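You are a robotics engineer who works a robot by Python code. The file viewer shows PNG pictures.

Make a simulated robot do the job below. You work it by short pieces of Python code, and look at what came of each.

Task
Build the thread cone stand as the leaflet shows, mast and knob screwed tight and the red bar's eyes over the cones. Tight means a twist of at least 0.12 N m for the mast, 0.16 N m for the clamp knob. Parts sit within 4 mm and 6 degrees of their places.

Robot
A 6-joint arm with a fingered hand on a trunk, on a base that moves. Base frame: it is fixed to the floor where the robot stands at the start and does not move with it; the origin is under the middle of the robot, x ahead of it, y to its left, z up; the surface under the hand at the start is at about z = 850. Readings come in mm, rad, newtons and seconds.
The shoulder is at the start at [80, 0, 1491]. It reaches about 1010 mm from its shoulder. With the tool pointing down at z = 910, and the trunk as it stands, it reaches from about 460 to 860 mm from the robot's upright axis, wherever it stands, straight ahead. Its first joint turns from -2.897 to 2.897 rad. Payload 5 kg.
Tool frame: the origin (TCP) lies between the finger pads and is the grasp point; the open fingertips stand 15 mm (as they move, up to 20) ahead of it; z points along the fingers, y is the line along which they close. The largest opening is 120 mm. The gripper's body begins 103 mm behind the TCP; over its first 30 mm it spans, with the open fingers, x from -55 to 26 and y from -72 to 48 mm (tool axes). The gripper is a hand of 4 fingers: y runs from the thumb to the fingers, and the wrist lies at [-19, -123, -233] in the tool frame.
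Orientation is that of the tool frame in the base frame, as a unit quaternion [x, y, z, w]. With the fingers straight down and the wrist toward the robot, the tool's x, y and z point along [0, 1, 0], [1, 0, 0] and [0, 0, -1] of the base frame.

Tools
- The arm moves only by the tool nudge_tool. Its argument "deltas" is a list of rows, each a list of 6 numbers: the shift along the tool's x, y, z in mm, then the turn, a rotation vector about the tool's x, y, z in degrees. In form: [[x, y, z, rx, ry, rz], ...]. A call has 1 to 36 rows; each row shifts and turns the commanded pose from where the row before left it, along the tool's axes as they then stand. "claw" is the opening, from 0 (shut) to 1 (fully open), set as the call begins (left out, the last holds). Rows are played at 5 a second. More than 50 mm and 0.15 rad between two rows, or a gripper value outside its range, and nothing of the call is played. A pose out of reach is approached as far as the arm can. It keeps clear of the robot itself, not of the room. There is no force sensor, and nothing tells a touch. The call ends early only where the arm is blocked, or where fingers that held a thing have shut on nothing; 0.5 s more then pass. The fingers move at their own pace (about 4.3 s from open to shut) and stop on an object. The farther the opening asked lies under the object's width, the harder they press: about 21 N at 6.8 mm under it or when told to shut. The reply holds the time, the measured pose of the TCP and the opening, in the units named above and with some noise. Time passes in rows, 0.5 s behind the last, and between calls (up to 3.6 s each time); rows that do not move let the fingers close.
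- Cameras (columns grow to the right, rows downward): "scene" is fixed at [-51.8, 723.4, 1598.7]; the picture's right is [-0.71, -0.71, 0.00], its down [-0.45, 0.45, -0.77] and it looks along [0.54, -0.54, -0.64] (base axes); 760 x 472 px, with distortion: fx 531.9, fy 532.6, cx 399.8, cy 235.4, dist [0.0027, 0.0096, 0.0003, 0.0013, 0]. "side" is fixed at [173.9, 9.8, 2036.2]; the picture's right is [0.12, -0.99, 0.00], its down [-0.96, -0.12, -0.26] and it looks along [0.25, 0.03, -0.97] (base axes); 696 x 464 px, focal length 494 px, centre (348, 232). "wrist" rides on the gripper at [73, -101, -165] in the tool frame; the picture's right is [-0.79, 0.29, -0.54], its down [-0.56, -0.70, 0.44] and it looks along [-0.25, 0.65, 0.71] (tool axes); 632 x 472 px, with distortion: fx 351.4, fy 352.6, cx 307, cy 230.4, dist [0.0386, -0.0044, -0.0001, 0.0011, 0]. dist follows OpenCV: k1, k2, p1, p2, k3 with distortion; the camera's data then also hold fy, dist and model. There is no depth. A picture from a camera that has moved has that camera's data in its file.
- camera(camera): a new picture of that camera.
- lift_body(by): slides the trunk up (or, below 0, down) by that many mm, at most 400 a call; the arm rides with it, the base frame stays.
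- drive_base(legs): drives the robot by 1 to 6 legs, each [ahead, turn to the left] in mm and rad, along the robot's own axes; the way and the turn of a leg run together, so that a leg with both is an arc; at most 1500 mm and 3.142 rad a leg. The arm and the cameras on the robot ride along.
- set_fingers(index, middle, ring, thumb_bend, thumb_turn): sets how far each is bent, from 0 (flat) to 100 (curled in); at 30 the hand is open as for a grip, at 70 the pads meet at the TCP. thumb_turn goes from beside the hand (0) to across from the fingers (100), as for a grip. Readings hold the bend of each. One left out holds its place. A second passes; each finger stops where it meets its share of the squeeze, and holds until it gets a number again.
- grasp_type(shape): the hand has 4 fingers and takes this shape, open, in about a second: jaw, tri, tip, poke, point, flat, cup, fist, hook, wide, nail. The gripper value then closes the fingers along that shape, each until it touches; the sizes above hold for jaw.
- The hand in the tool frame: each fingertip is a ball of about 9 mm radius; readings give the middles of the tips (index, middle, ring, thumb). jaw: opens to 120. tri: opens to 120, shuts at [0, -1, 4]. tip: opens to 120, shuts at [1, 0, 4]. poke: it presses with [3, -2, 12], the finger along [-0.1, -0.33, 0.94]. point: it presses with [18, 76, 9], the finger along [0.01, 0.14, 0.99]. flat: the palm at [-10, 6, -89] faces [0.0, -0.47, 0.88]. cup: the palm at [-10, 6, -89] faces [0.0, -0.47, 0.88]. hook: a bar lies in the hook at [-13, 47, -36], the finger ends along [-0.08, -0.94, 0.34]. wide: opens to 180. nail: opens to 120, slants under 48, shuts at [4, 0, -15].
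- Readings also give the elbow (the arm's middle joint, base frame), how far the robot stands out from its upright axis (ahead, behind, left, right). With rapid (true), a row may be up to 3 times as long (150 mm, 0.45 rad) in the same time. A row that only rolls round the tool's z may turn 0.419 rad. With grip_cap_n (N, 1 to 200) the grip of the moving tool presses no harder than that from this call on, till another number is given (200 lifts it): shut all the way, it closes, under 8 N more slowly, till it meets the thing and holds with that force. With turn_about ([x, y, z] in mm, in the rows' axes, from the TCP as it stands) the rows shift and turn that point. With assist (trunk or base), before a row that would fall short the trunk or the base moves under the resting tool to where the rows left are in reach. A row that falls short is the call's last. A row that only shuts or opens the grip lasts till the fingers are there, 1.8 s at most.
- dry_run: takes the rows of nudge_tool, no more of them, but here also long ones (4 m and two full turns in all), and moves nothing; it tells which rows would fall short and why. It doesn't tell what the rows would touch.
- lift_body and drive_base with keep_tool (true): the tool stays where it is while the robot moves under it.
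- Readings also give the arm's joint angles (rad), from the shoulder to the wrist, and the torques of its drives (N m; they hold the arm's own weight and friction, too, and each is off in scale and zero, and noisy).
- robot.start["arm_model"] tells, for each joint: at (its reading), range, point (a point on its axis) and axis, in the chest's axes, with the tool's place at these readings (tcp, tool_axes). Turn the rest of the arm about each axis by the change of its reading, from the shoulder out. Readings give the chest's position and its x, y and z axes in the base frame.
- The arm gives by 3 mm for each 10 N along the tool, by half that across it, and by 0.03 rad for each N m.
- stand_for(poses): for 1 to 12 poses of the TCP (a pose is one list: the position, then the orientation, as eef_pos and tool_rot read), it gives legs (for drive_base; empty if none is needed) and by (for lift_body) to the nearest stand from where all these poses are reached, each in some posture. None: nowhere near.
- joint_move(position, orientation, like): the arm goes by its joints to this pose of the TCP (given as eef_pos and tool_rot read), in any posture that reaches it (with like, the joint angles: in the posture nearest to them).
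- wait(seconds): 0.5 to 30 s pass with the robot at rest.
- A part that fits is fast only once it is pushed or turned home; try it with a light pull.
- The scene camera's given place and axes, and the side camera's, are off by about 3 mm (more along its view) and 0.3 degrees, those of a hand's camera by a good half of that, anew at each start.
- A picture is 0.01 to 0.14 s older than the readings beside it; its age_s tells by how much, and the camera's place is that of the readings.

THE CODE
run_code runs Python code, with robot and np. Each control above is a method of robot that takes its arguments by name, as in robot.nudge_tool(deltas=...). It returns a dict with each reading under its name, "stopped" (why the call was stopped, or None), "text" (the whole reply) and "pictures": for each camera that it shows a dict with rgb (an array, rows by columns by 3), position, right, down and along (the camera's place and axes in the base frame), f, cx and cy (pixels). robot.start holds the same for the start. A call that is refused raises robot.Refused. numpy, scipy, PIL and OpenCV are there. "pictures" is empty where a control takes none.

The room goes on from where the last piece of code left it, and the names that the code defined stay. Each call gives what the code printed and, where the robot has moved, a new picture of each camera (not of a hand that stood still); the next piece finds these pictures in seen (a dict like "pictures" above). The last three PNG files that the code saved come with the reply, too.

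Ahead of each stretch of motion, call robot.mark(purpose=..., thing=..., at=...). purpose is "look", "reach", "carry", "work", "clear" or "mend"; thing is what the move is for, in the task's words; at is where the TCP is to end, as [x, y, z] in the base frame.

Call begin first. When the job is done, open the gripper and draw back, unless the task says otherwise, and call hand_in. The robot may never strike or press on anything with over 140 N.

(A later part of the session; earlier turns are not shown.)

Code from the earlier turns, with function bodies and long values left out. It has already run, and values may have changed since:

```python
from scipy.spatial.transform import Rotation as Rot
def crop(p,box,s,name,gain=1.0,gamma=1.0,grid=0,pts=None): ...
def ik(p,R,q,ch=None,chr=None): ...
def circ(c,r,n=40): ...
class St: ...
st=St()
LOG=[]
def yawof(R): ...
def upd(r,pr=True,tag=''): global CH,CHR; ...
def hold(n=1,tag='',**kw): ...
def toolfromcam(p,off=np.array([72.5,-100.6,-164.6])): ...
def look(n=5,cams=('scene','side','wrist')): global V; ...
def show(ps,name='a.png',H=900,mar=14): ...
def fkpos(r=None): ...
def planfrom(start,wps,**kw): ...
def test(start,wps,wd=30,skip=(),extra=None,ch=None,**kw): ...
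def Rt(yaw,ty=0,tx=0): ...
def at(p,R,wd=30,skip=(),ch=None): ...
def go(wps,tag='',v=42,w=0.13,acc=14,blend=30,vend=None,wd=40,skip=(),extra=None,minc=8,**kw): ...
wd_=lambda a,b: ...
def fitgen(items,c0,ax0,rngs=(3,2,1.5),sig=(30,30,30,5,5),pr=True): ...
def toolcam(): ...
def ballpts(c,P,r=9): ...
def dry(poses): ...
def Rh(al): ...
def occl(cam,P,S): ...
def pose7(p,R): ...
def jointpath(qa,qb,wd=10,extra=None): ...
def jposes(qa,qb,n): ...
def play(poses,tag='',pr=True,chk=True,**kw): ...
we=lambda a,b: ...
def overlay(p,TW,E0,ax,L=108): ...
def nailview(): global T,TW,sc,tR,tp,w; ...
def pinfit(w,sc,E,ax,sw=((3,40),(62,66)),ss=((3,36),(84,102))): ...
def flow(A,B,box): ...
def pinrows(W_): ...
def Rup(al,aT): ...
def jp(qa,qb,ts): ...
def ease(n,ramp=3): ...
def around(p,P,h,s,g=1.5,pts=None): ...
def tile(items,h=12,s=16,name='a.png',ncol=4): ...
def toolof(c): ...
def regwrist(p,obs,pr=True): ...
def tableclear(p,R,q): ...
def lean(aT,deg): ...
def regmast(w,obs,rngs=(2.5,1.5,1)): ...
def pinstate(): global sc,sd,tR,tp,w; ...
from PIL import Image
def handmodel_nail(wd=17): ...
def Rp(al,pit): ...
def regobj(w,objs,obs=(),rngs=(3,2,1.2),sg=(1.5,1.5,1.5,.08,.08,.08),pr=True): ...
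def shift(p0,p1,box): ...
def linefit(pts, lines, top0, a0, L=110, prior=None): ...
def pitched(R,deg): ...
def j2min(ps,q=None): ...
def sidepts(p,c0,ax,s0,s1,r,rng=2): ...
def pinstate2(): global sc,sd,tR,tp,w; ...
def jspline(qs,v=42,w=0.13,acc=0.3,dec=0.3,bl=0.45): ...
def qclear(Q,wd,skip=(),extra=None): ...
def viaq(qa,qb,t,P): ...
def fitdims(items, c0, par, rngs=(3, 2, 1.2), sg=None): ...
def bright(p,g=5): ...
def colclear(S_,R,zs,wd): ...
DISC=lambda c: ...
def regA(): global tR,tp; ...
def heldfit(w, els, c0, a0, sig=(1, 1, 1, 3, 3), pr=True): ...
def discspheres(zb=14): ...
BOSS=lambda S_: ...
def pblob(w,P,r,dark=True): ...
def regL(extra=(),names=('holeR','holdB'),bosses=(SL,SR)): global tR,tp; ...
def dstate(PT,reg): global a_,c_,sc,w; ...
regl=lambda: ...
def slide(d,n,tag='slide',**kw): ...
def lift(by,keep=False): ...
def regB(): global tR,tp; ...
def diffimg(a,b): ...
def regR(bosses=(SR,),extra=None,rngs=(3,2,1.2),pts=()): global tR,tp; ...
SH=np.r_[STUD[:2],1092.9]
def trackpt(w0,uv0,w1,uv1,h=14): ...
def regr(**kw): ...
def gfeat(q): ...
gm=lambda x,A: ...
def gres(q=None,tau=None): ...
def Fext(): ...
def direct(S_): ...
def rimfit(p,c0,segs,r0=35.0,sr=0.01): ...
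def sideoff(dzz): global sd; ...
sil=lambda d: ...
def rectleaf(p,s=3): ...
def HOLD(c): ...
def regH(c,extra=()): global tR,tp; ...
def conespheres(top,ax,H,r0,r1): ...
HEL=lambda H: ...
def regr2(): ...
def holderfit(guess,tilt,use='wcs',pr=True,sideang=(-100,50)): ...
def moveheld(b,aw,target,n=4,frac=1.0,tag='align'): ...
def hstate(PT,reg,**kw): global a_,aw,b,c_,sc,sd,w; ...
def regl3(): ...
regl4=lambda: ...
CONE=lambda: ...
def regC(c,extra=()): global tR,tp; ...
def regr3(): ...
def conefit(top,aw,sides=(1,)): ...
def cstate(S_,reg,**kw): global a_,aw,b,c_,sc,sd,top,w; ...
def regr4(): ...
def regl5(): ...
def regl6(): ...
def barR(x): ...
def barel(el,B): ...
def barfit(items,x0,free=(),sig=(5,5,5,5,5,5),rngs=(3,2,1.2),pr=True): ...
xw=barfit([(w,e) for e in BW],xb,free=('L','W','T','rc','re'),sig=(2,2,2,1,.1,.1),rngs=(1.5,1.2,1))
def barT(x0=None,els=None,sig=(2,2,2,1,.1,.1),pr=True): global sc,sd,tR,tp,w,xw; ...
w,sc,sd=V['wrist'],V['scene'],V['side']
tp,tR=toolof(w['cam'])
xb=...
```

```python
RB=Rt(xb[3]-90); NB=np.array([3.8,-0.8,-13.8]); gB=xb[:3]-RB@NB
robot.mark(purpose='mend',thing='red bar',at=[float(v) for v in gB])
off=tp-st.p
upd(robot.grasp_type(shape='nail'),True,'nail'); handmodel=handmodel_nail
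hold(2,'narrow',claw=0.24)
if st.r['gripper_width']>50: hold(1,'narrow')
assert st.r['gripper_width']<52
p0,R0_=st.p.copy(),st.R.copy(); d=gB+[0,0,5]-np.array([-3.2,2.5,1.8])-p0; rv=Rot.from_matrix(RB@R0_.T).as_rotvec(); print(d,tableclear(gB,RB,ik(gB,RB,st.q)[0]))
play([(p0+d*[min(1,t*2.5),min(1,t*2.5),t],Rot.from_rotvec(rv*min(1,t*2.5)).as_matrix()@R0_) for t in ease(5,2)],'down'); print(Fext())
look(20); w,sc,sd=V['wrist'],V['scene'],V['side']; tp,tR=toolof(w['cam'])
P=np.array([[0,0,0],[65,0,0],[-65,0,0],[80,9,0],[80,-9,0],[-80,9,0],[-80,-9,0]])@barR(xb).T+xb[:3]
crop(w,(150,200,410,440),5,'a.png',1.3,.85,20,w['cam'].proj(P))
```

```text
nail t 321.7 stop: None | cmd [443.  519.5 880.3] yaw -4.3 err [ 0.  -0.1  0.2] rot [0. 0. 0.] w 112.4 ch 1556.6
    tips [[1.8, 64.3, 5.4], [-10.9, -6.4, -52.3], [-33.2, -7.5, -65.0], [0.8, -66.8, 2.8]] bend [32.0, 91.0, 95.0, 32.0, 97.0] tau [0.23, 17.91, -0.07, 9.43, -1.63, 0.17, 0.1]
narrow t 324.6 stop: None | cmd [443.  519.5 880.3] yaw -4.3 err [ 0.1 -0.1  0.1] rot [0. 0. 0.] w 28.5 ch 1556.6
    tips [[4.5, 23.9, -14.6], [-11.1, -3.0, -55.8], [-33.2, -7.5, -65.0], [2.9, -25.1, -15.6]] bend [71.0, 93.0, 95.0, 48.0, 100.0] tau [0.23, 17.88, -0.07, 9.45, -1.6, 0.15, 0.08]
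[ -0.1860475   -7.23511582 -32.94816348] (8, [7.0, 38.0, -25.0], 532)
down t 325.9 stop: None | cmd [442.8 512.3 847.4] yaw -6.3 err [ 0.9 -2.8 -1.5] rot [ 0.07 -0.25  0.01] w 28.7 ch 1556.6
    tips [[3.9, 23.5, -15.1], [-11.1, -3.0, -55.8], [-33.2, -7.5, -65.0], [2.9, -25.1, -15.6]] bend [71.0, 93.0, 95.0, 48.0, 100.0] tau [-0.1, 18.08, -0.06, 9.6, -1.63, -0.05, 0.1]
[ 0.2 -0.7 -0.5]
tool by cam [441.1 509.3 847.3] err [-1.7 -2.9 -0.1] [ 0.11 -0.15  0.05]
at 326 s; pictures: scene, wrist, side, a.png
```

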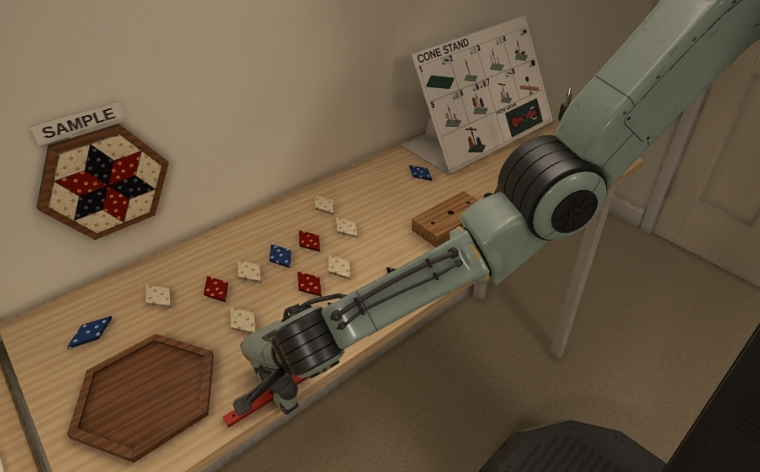

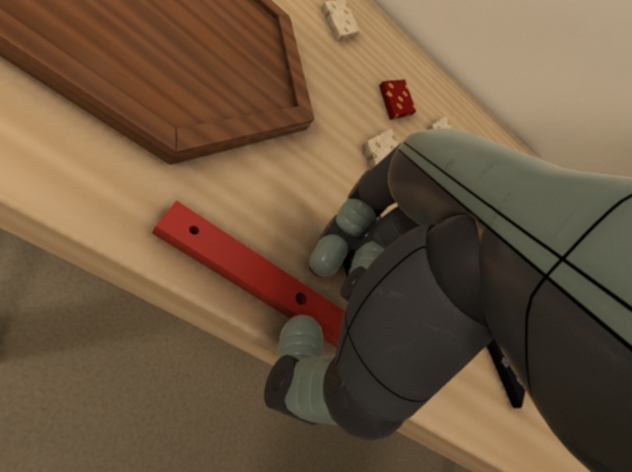

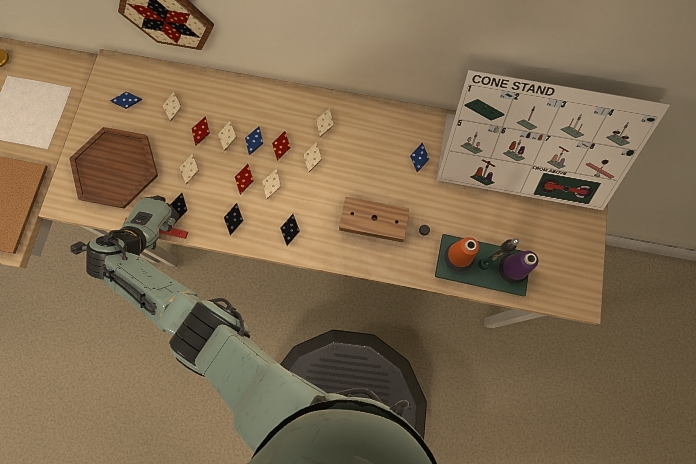

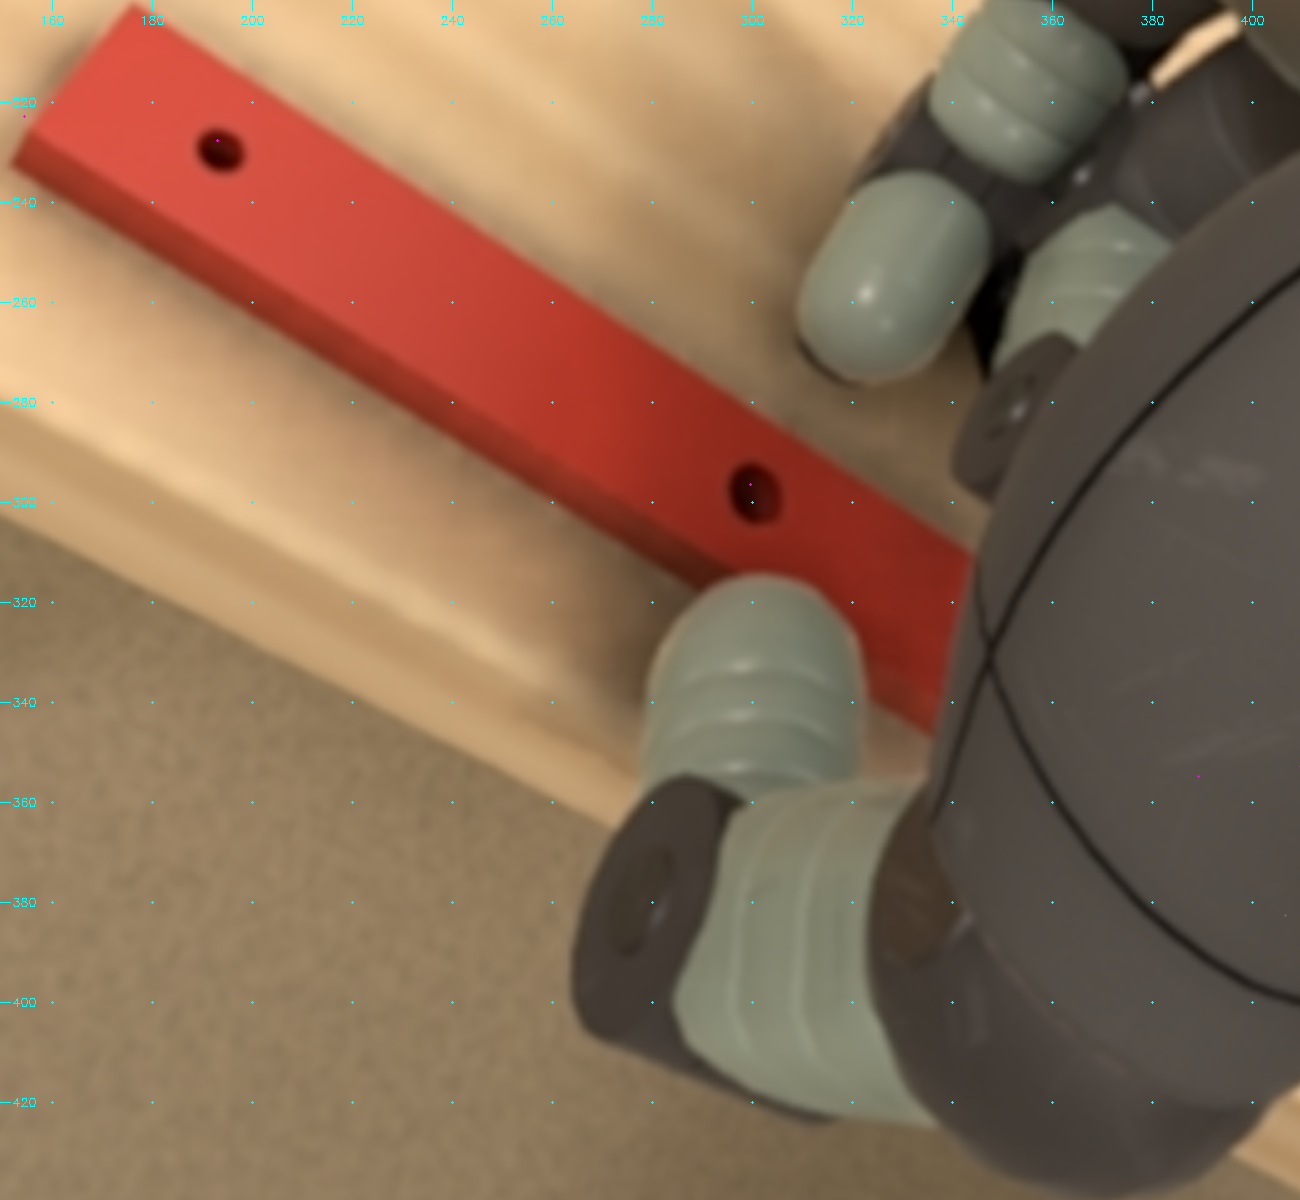

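```python
BW3=[('l',-1,0,-18,74),('l',1,0,8,74),('l',1,1,8,74),('e',1,0),('h',0),('h',1)]
BT=barT(xb,BW3)
tips=np.array([[4.2,23.7,-14.8],[2.9,-25.1,-15.8]]); 
P=np.vstack([circ(tp+tR@t,8.5,24) for t in tips]+[tp+tips@tR.T])
crop(w,(260,220,380,380),8,'b.png',1.5,.8,20,w['cam'].proj(P))
```

```text
tool by cam [441.1 509.3 847.3] err [-1.7 -2.9 -0.1] [ 0.11 -0.15  0.05]
bar [438.15, 517.9, 858.36, 83.82, 0.0, -0.02] sd [0.15, 0.06, 0.22, 0.09, 0.1, 0.1] rms [0.07, 0.05, 0.09, 0.09, 0.21, 0.14]
bar in tool [  8.42  -4.14 -12.99]
at 326 s; pictures: a.png, b.png
```

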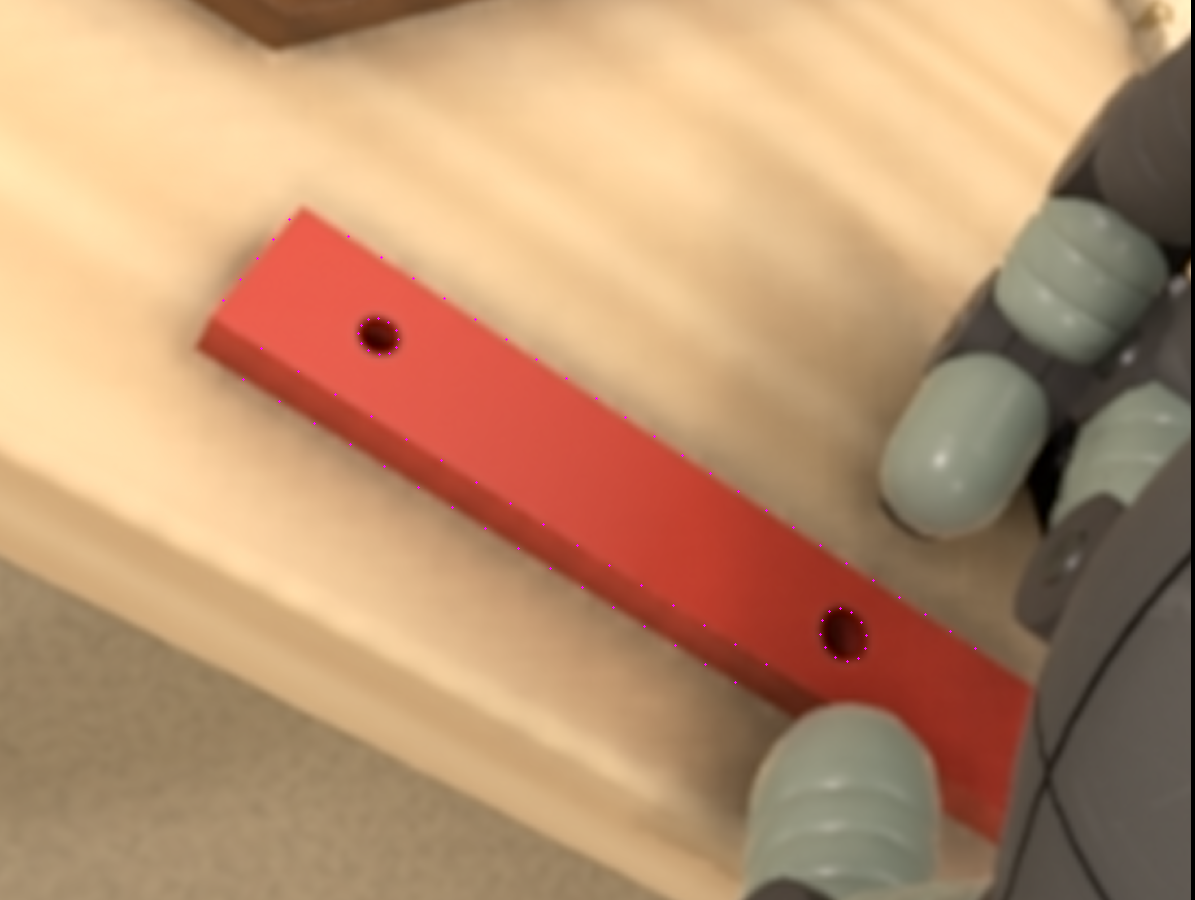

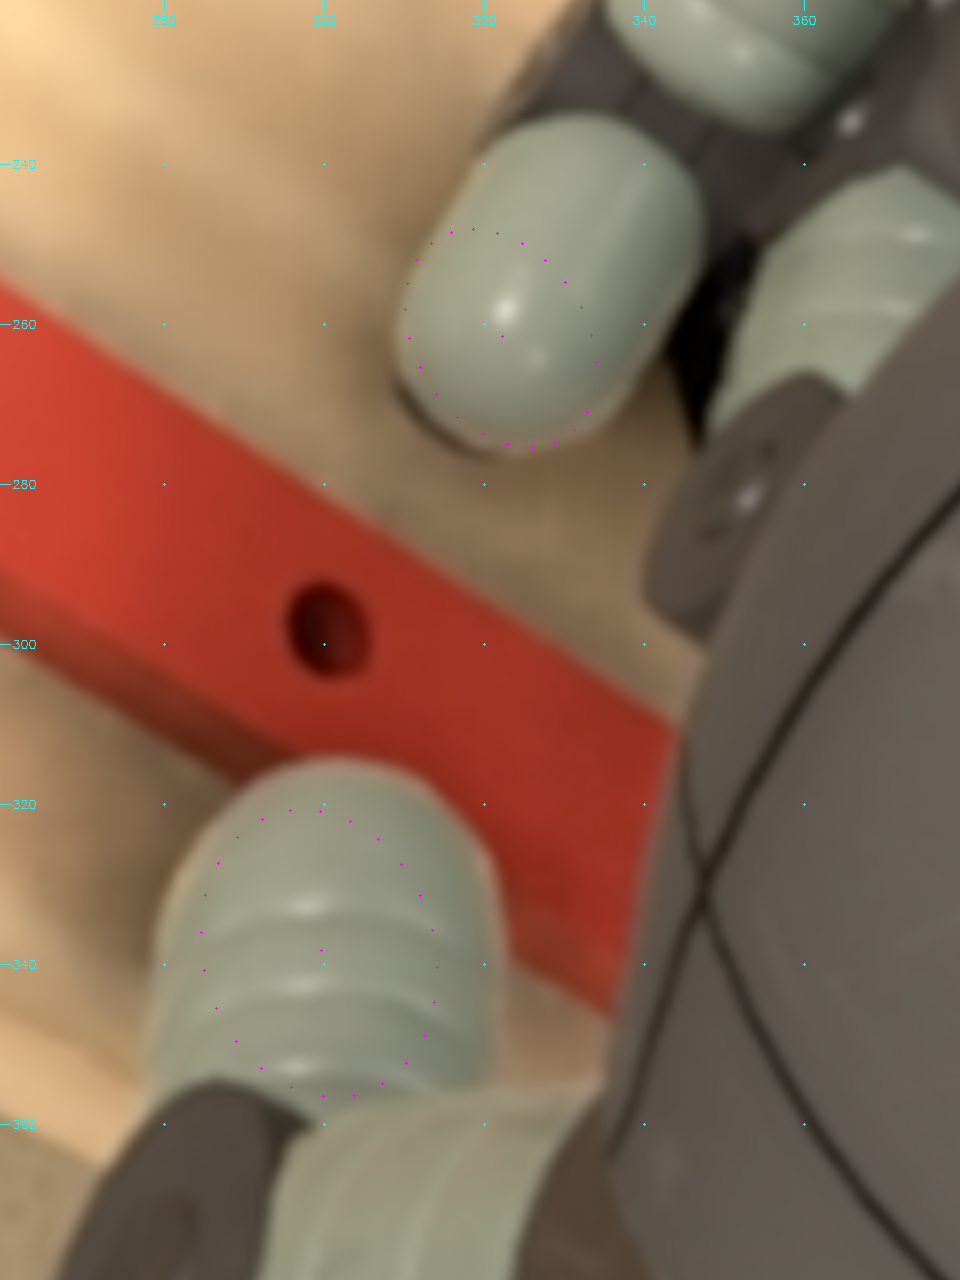

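```python
d=tR@(BT[0]-[4.3,-1.0,BT[0][2]]); p0=st.p.copy(); print(d)
play([(p0+d*0.6+[0,0,0.4],st.R),(p0+d*0.9+[0,0,0.2],st.R),(p0+d*0.9+[0,0,-1.6],st.R)],'touch'); print(Fext())
BT=barT(xw,BW3)
```

```text
[-2.66838398  4.44464858  0.0047479 ]
touch t 326.8 stop: None | cmd [440.4 516.3 845.8] yaw -6.3 err [-0.4 -0.2  0.8] rot [ 0.07 -0.25  0.17] w 28.7 ch 1556.6
    tips [[3.9, 23.5, -15.1], [-11.1, -3.0, -55.8], [-33.2, -7.5, -65.0], [2.9, -25.1, -15.6]] bend [71.0, 93.0, 95.0, 48.0, 100.0] tau [0.34, 18.38, 0.0, 9.27, -1.54, -0.03, 0.09]
[-0.6 -1.   0.4]
tool by cam [437.9 515.3 845.8] err [-2.5 -0.9  0.1] [ 0.03 -0.18  0.05]
bar [438.38, 518.12, 857.46, 83.84, 0.01, -0.01] sd [0.15, 0.07, 0.22, 0.09, 0.1, 0.1] rms [0.07, 0.09, 0.06, 0.1, 0.14, 0.16]
bar in tool [  3.06  -0.08 -13.53]
at 327 s; pictures: scene, wrist, side, a.png
```

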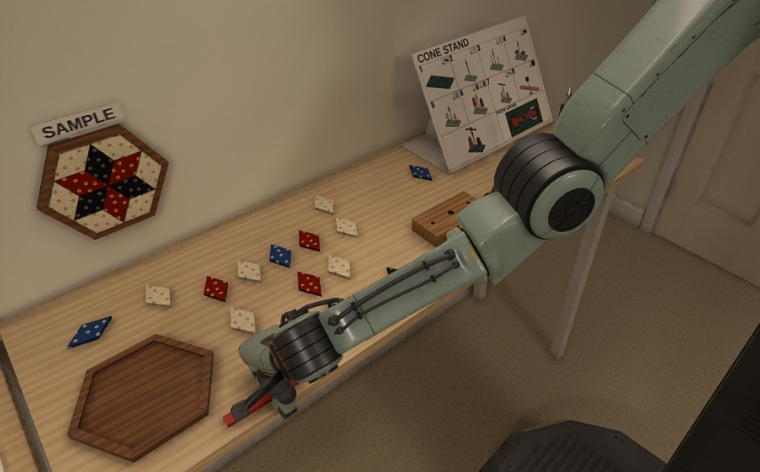

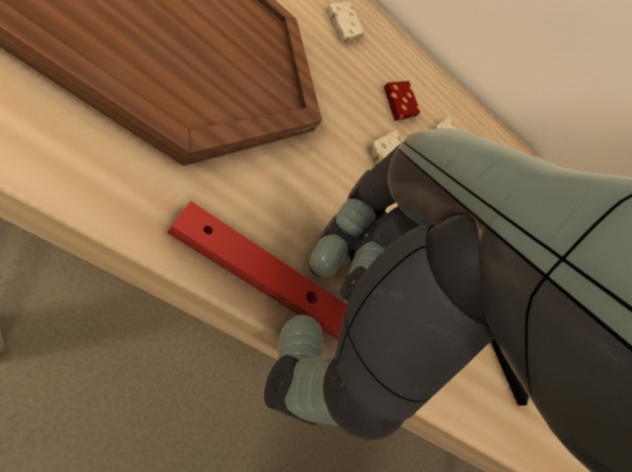

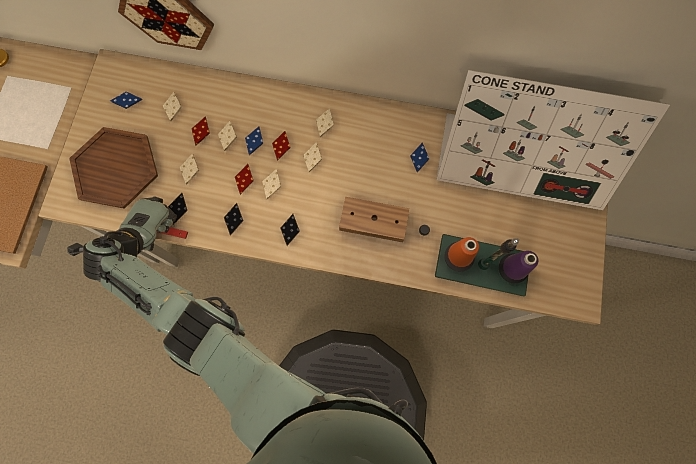

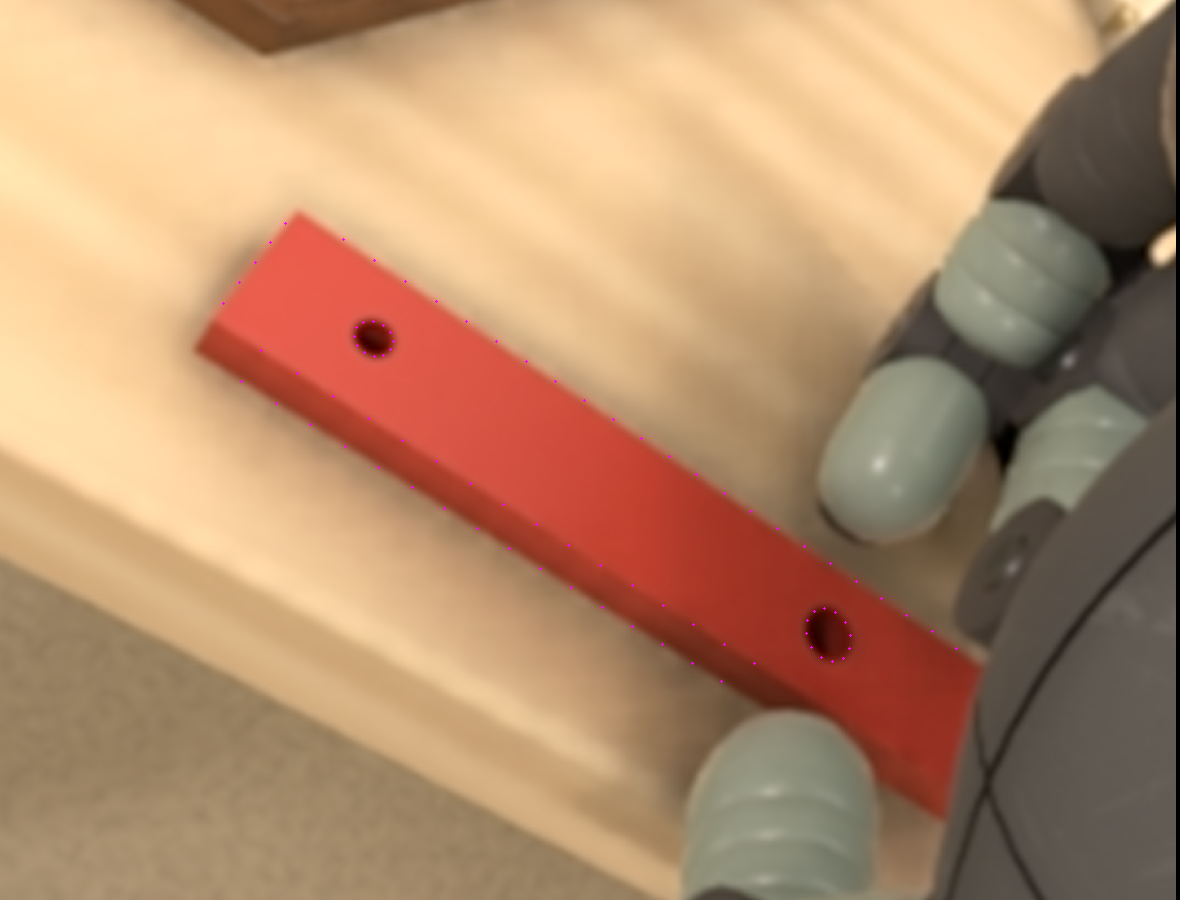

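```python
Wprev=w
slide([0.5,-0.9,-2.0],1,'touch'); print(Fext(),st.r['fingertips'])
BT=barT(xw,BW3)
Image.fromarray(np.hstack([crop(p,(260,220,380,380),6,None,1.5,.8,10) for p in (Wprev,w)])).save('b.png')
```

```text
[-0.8 -1.1  0.5] [[3.9, 23.5, -15.1], [-11.1, -3.0, -55.8], [-33.2, -7.5, -65.0], [2.9, -25.1, -15.6]]
tool by cam [438.8 514.1 844.4] err [-2.1 -1.3  0.7] [ 0.3  -0.15  0.03]
bar [439.03, 518.06, 858.17, 83.68, 0.0, 0.01] sd [0.15, 0.06, 0.22, 0.1, 0.1, 0.1] rms [0.11, 0.05, 0.09, 0.03, 0.17, 0.16]
bar in tool [  4.3   -0.46 -15.66]
at 327 s; pictures: scene, wrist, side, a.png, b.png
```

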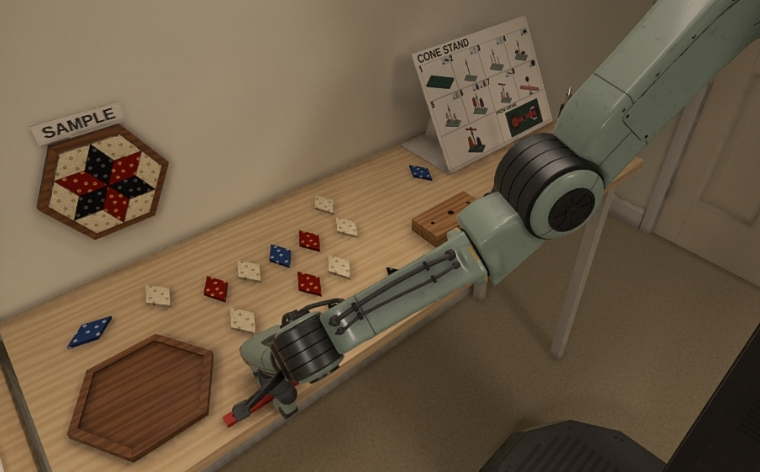

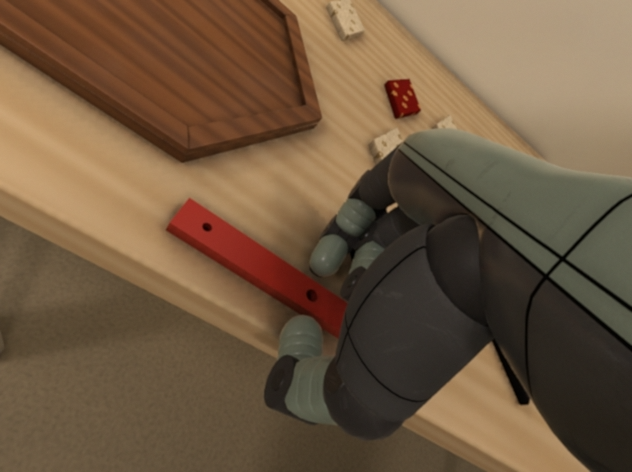

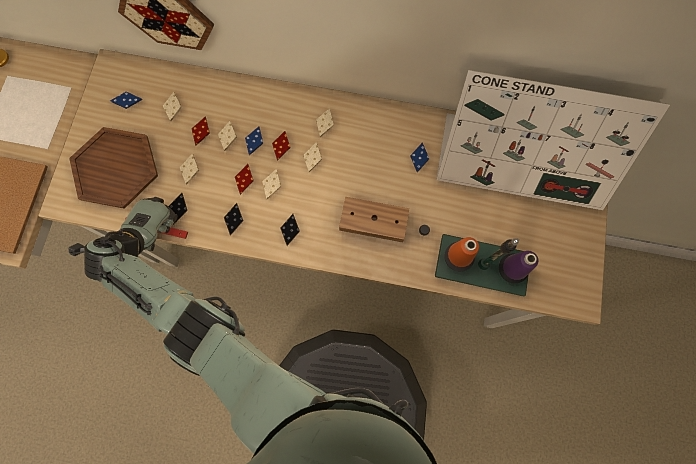

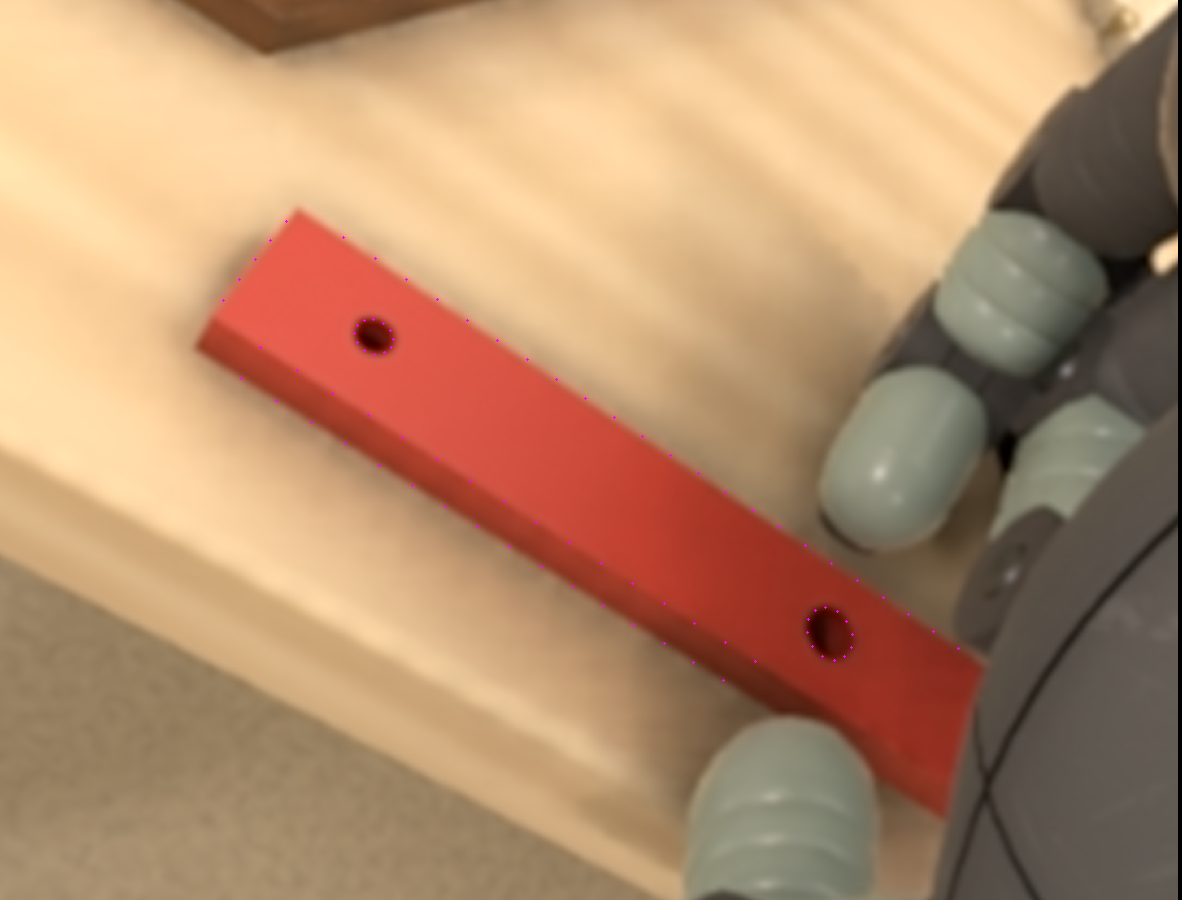

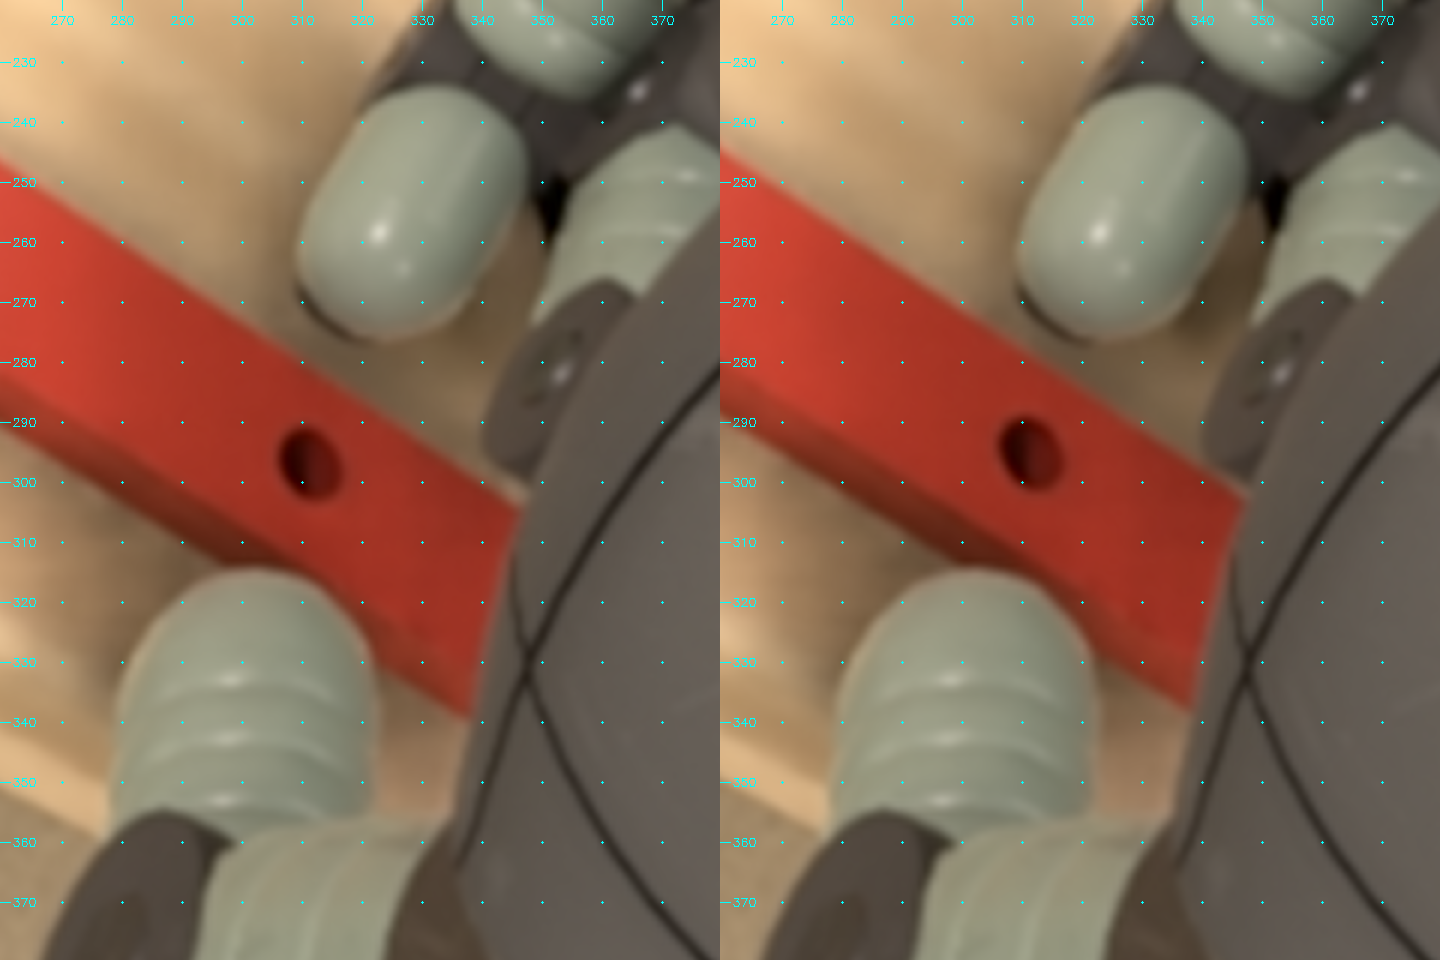

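```python
Wprev=w
slide([0,0,-1.8],1,'touch'); print(Fext(),st.r['fingertips'])
BT=barT(xw,BW3)
Image.fromarray(np.hstack([crop(p,(260,220,380,380),6,None,1.5,.8,10) for p in (Wprev,w)])).save('b.png')
```

```text
[-2.  -1.2  3. ] [[3.9, 23.5, -15.1], [-11.1, -3.0, -55.8], [-33.2, -7.5, -65.0], [2.9, -25.1, -15.6]]
tool by cam [438.2 515.5 842.9] err [-2.7  0.1  0.9] [ 0.23 -0.26  0.05]
bar [437.6, 519.61, 857.15, 83.76, 0.0, 0.01] sd [0.16, 0.06, 0.23, 0.1, 0.1, 0.1] rms [0.1, 0.05, 0.09, 0.08, 0.22, 0.22]
bar in tool [  4.31  -1.32 -16.16]
at 328 s; pictures: scene, wrist, side, a.png, b.png
```

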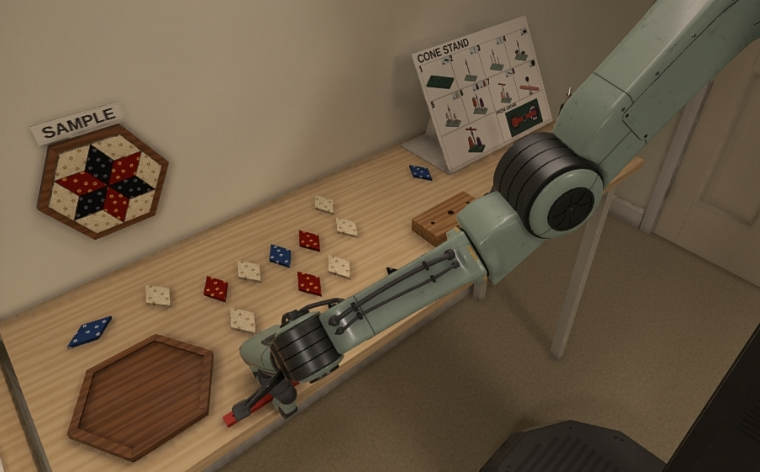

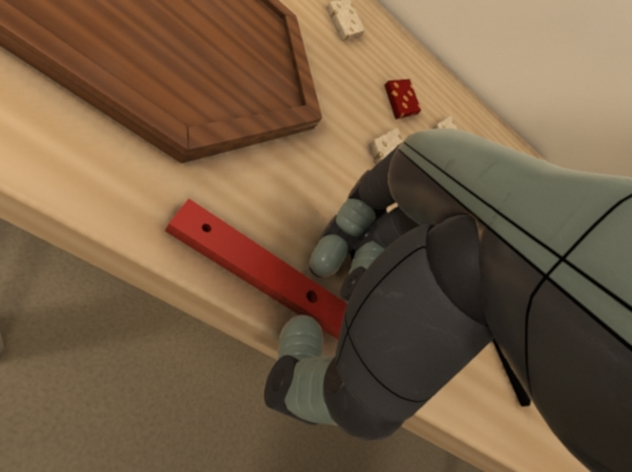

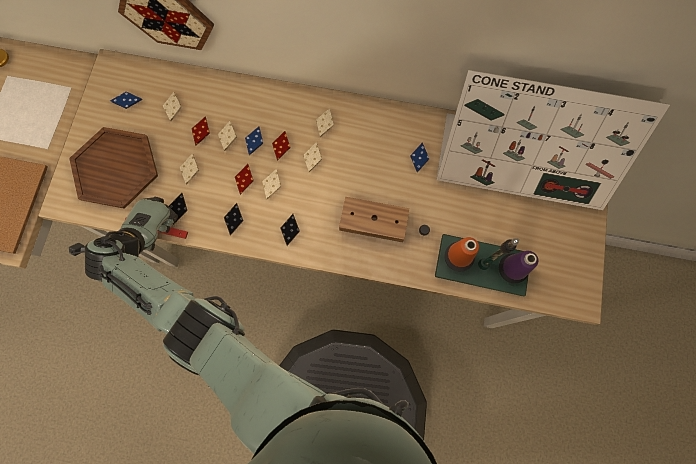

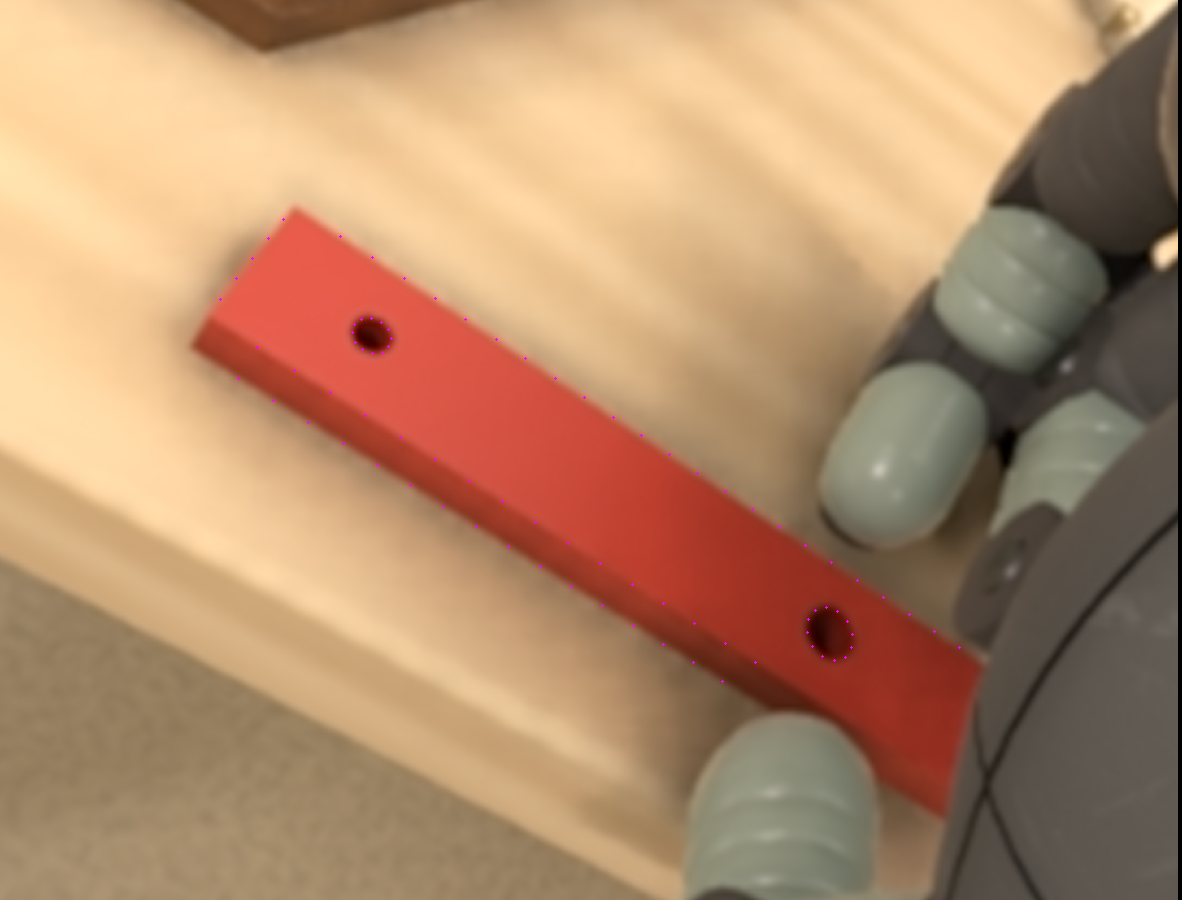

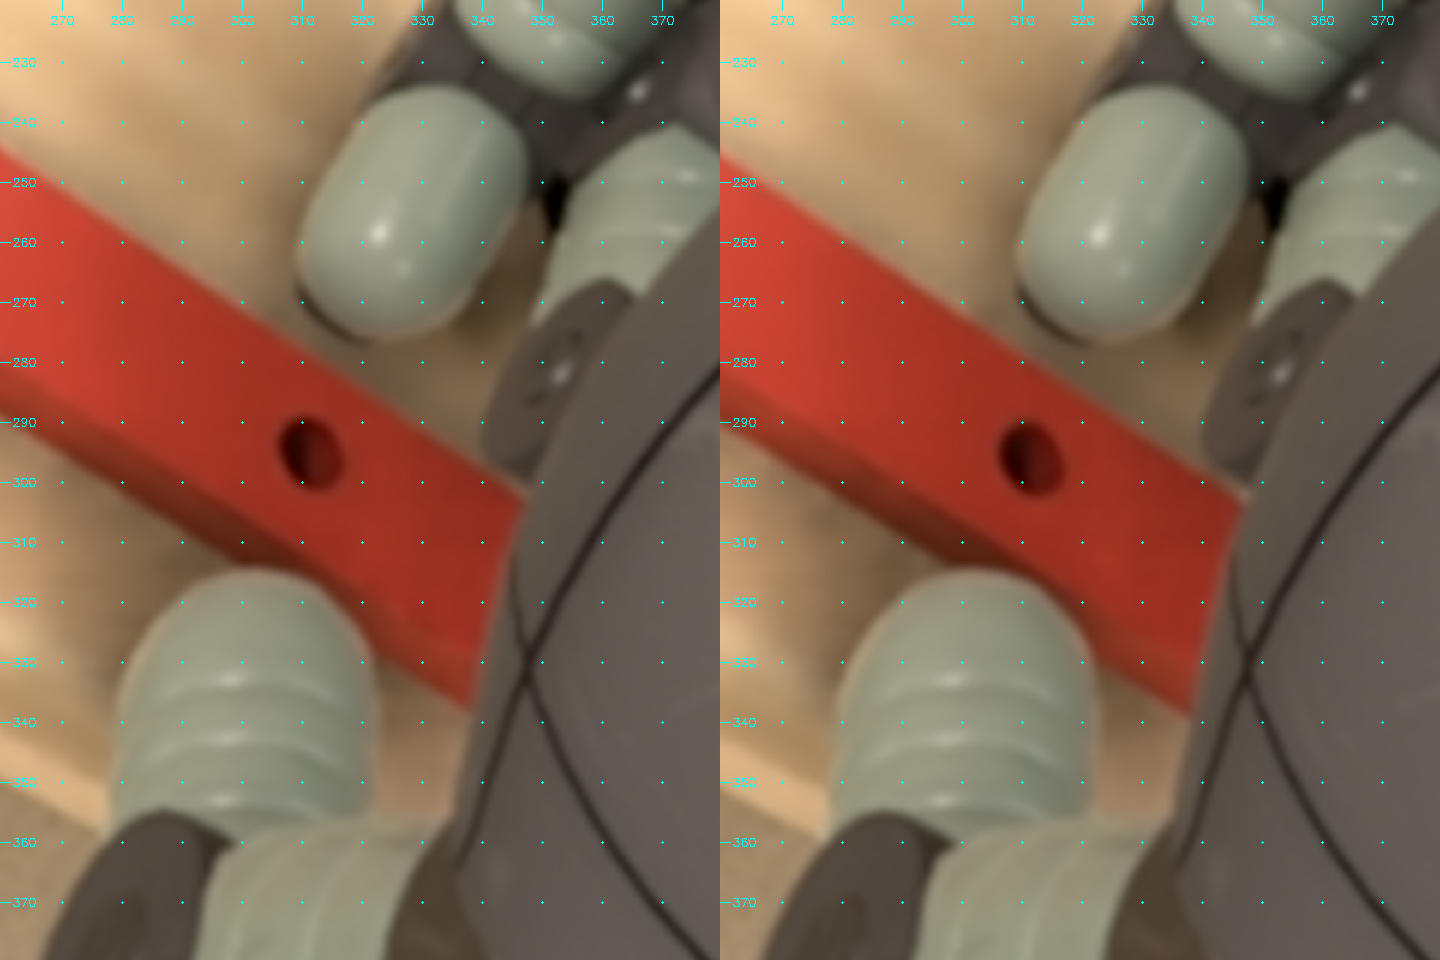

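```python
Wprev=w
hold(3,'shut',claw=0,grip_cap_n=5); print(Fext())
BW4=[('l',-1,0,14,74),('l',1,0,16,74),('l',1,1,16,74),('e',1,0),('h',0,-170,40),('h',1)]
BT=barT(None,BW4,sig=(2,2,2,4,2,5))
Image.fromarray(np.hstack([crop(p,(260,220,380,380),6,None,1.5,.8,10) for p in (Wprev,w)])).save('b.png')
```

```text
shut t 329.7 stop: None | cmd [440.9 515.4 842. ] yaw -6.3 err [ 0.1 -0.8  1.6] rot [ 0.06 -0.41  0.01] w 13.0 ch 1556.6
    tips [[4.7, 14.1, -15.4], [-11.0, -2.7, -67.1], [-33.5, -6.8, -73.9], [3.1, -19.6, -17.5]] bend [74.0, 99.0, 100.0, 48.0, 100.0] tau [-0.02, 17.42, -0.08, 8.34, -1.02, 0.08, 0.04]
[-0.  -1.7  2.9]
tool by cam [438.6 514.8 842.7] err [-2.3 -0.5  0.8] [ 0.2  -0.25  0.01]
bar [437.34, 519.65, 857.16, 85.27, -0.12, 0.17] sd [0.18, 0.07, 0.26, 0.38, 0.58, 0.49] rms [0.07, 0.07, 0.09, 0.14, 0.18, 0.16]
bar in tool [  4.93  -2.06 -16.35]
at 330 s; pictures: scene, wrist, side, a.png, b.png
```

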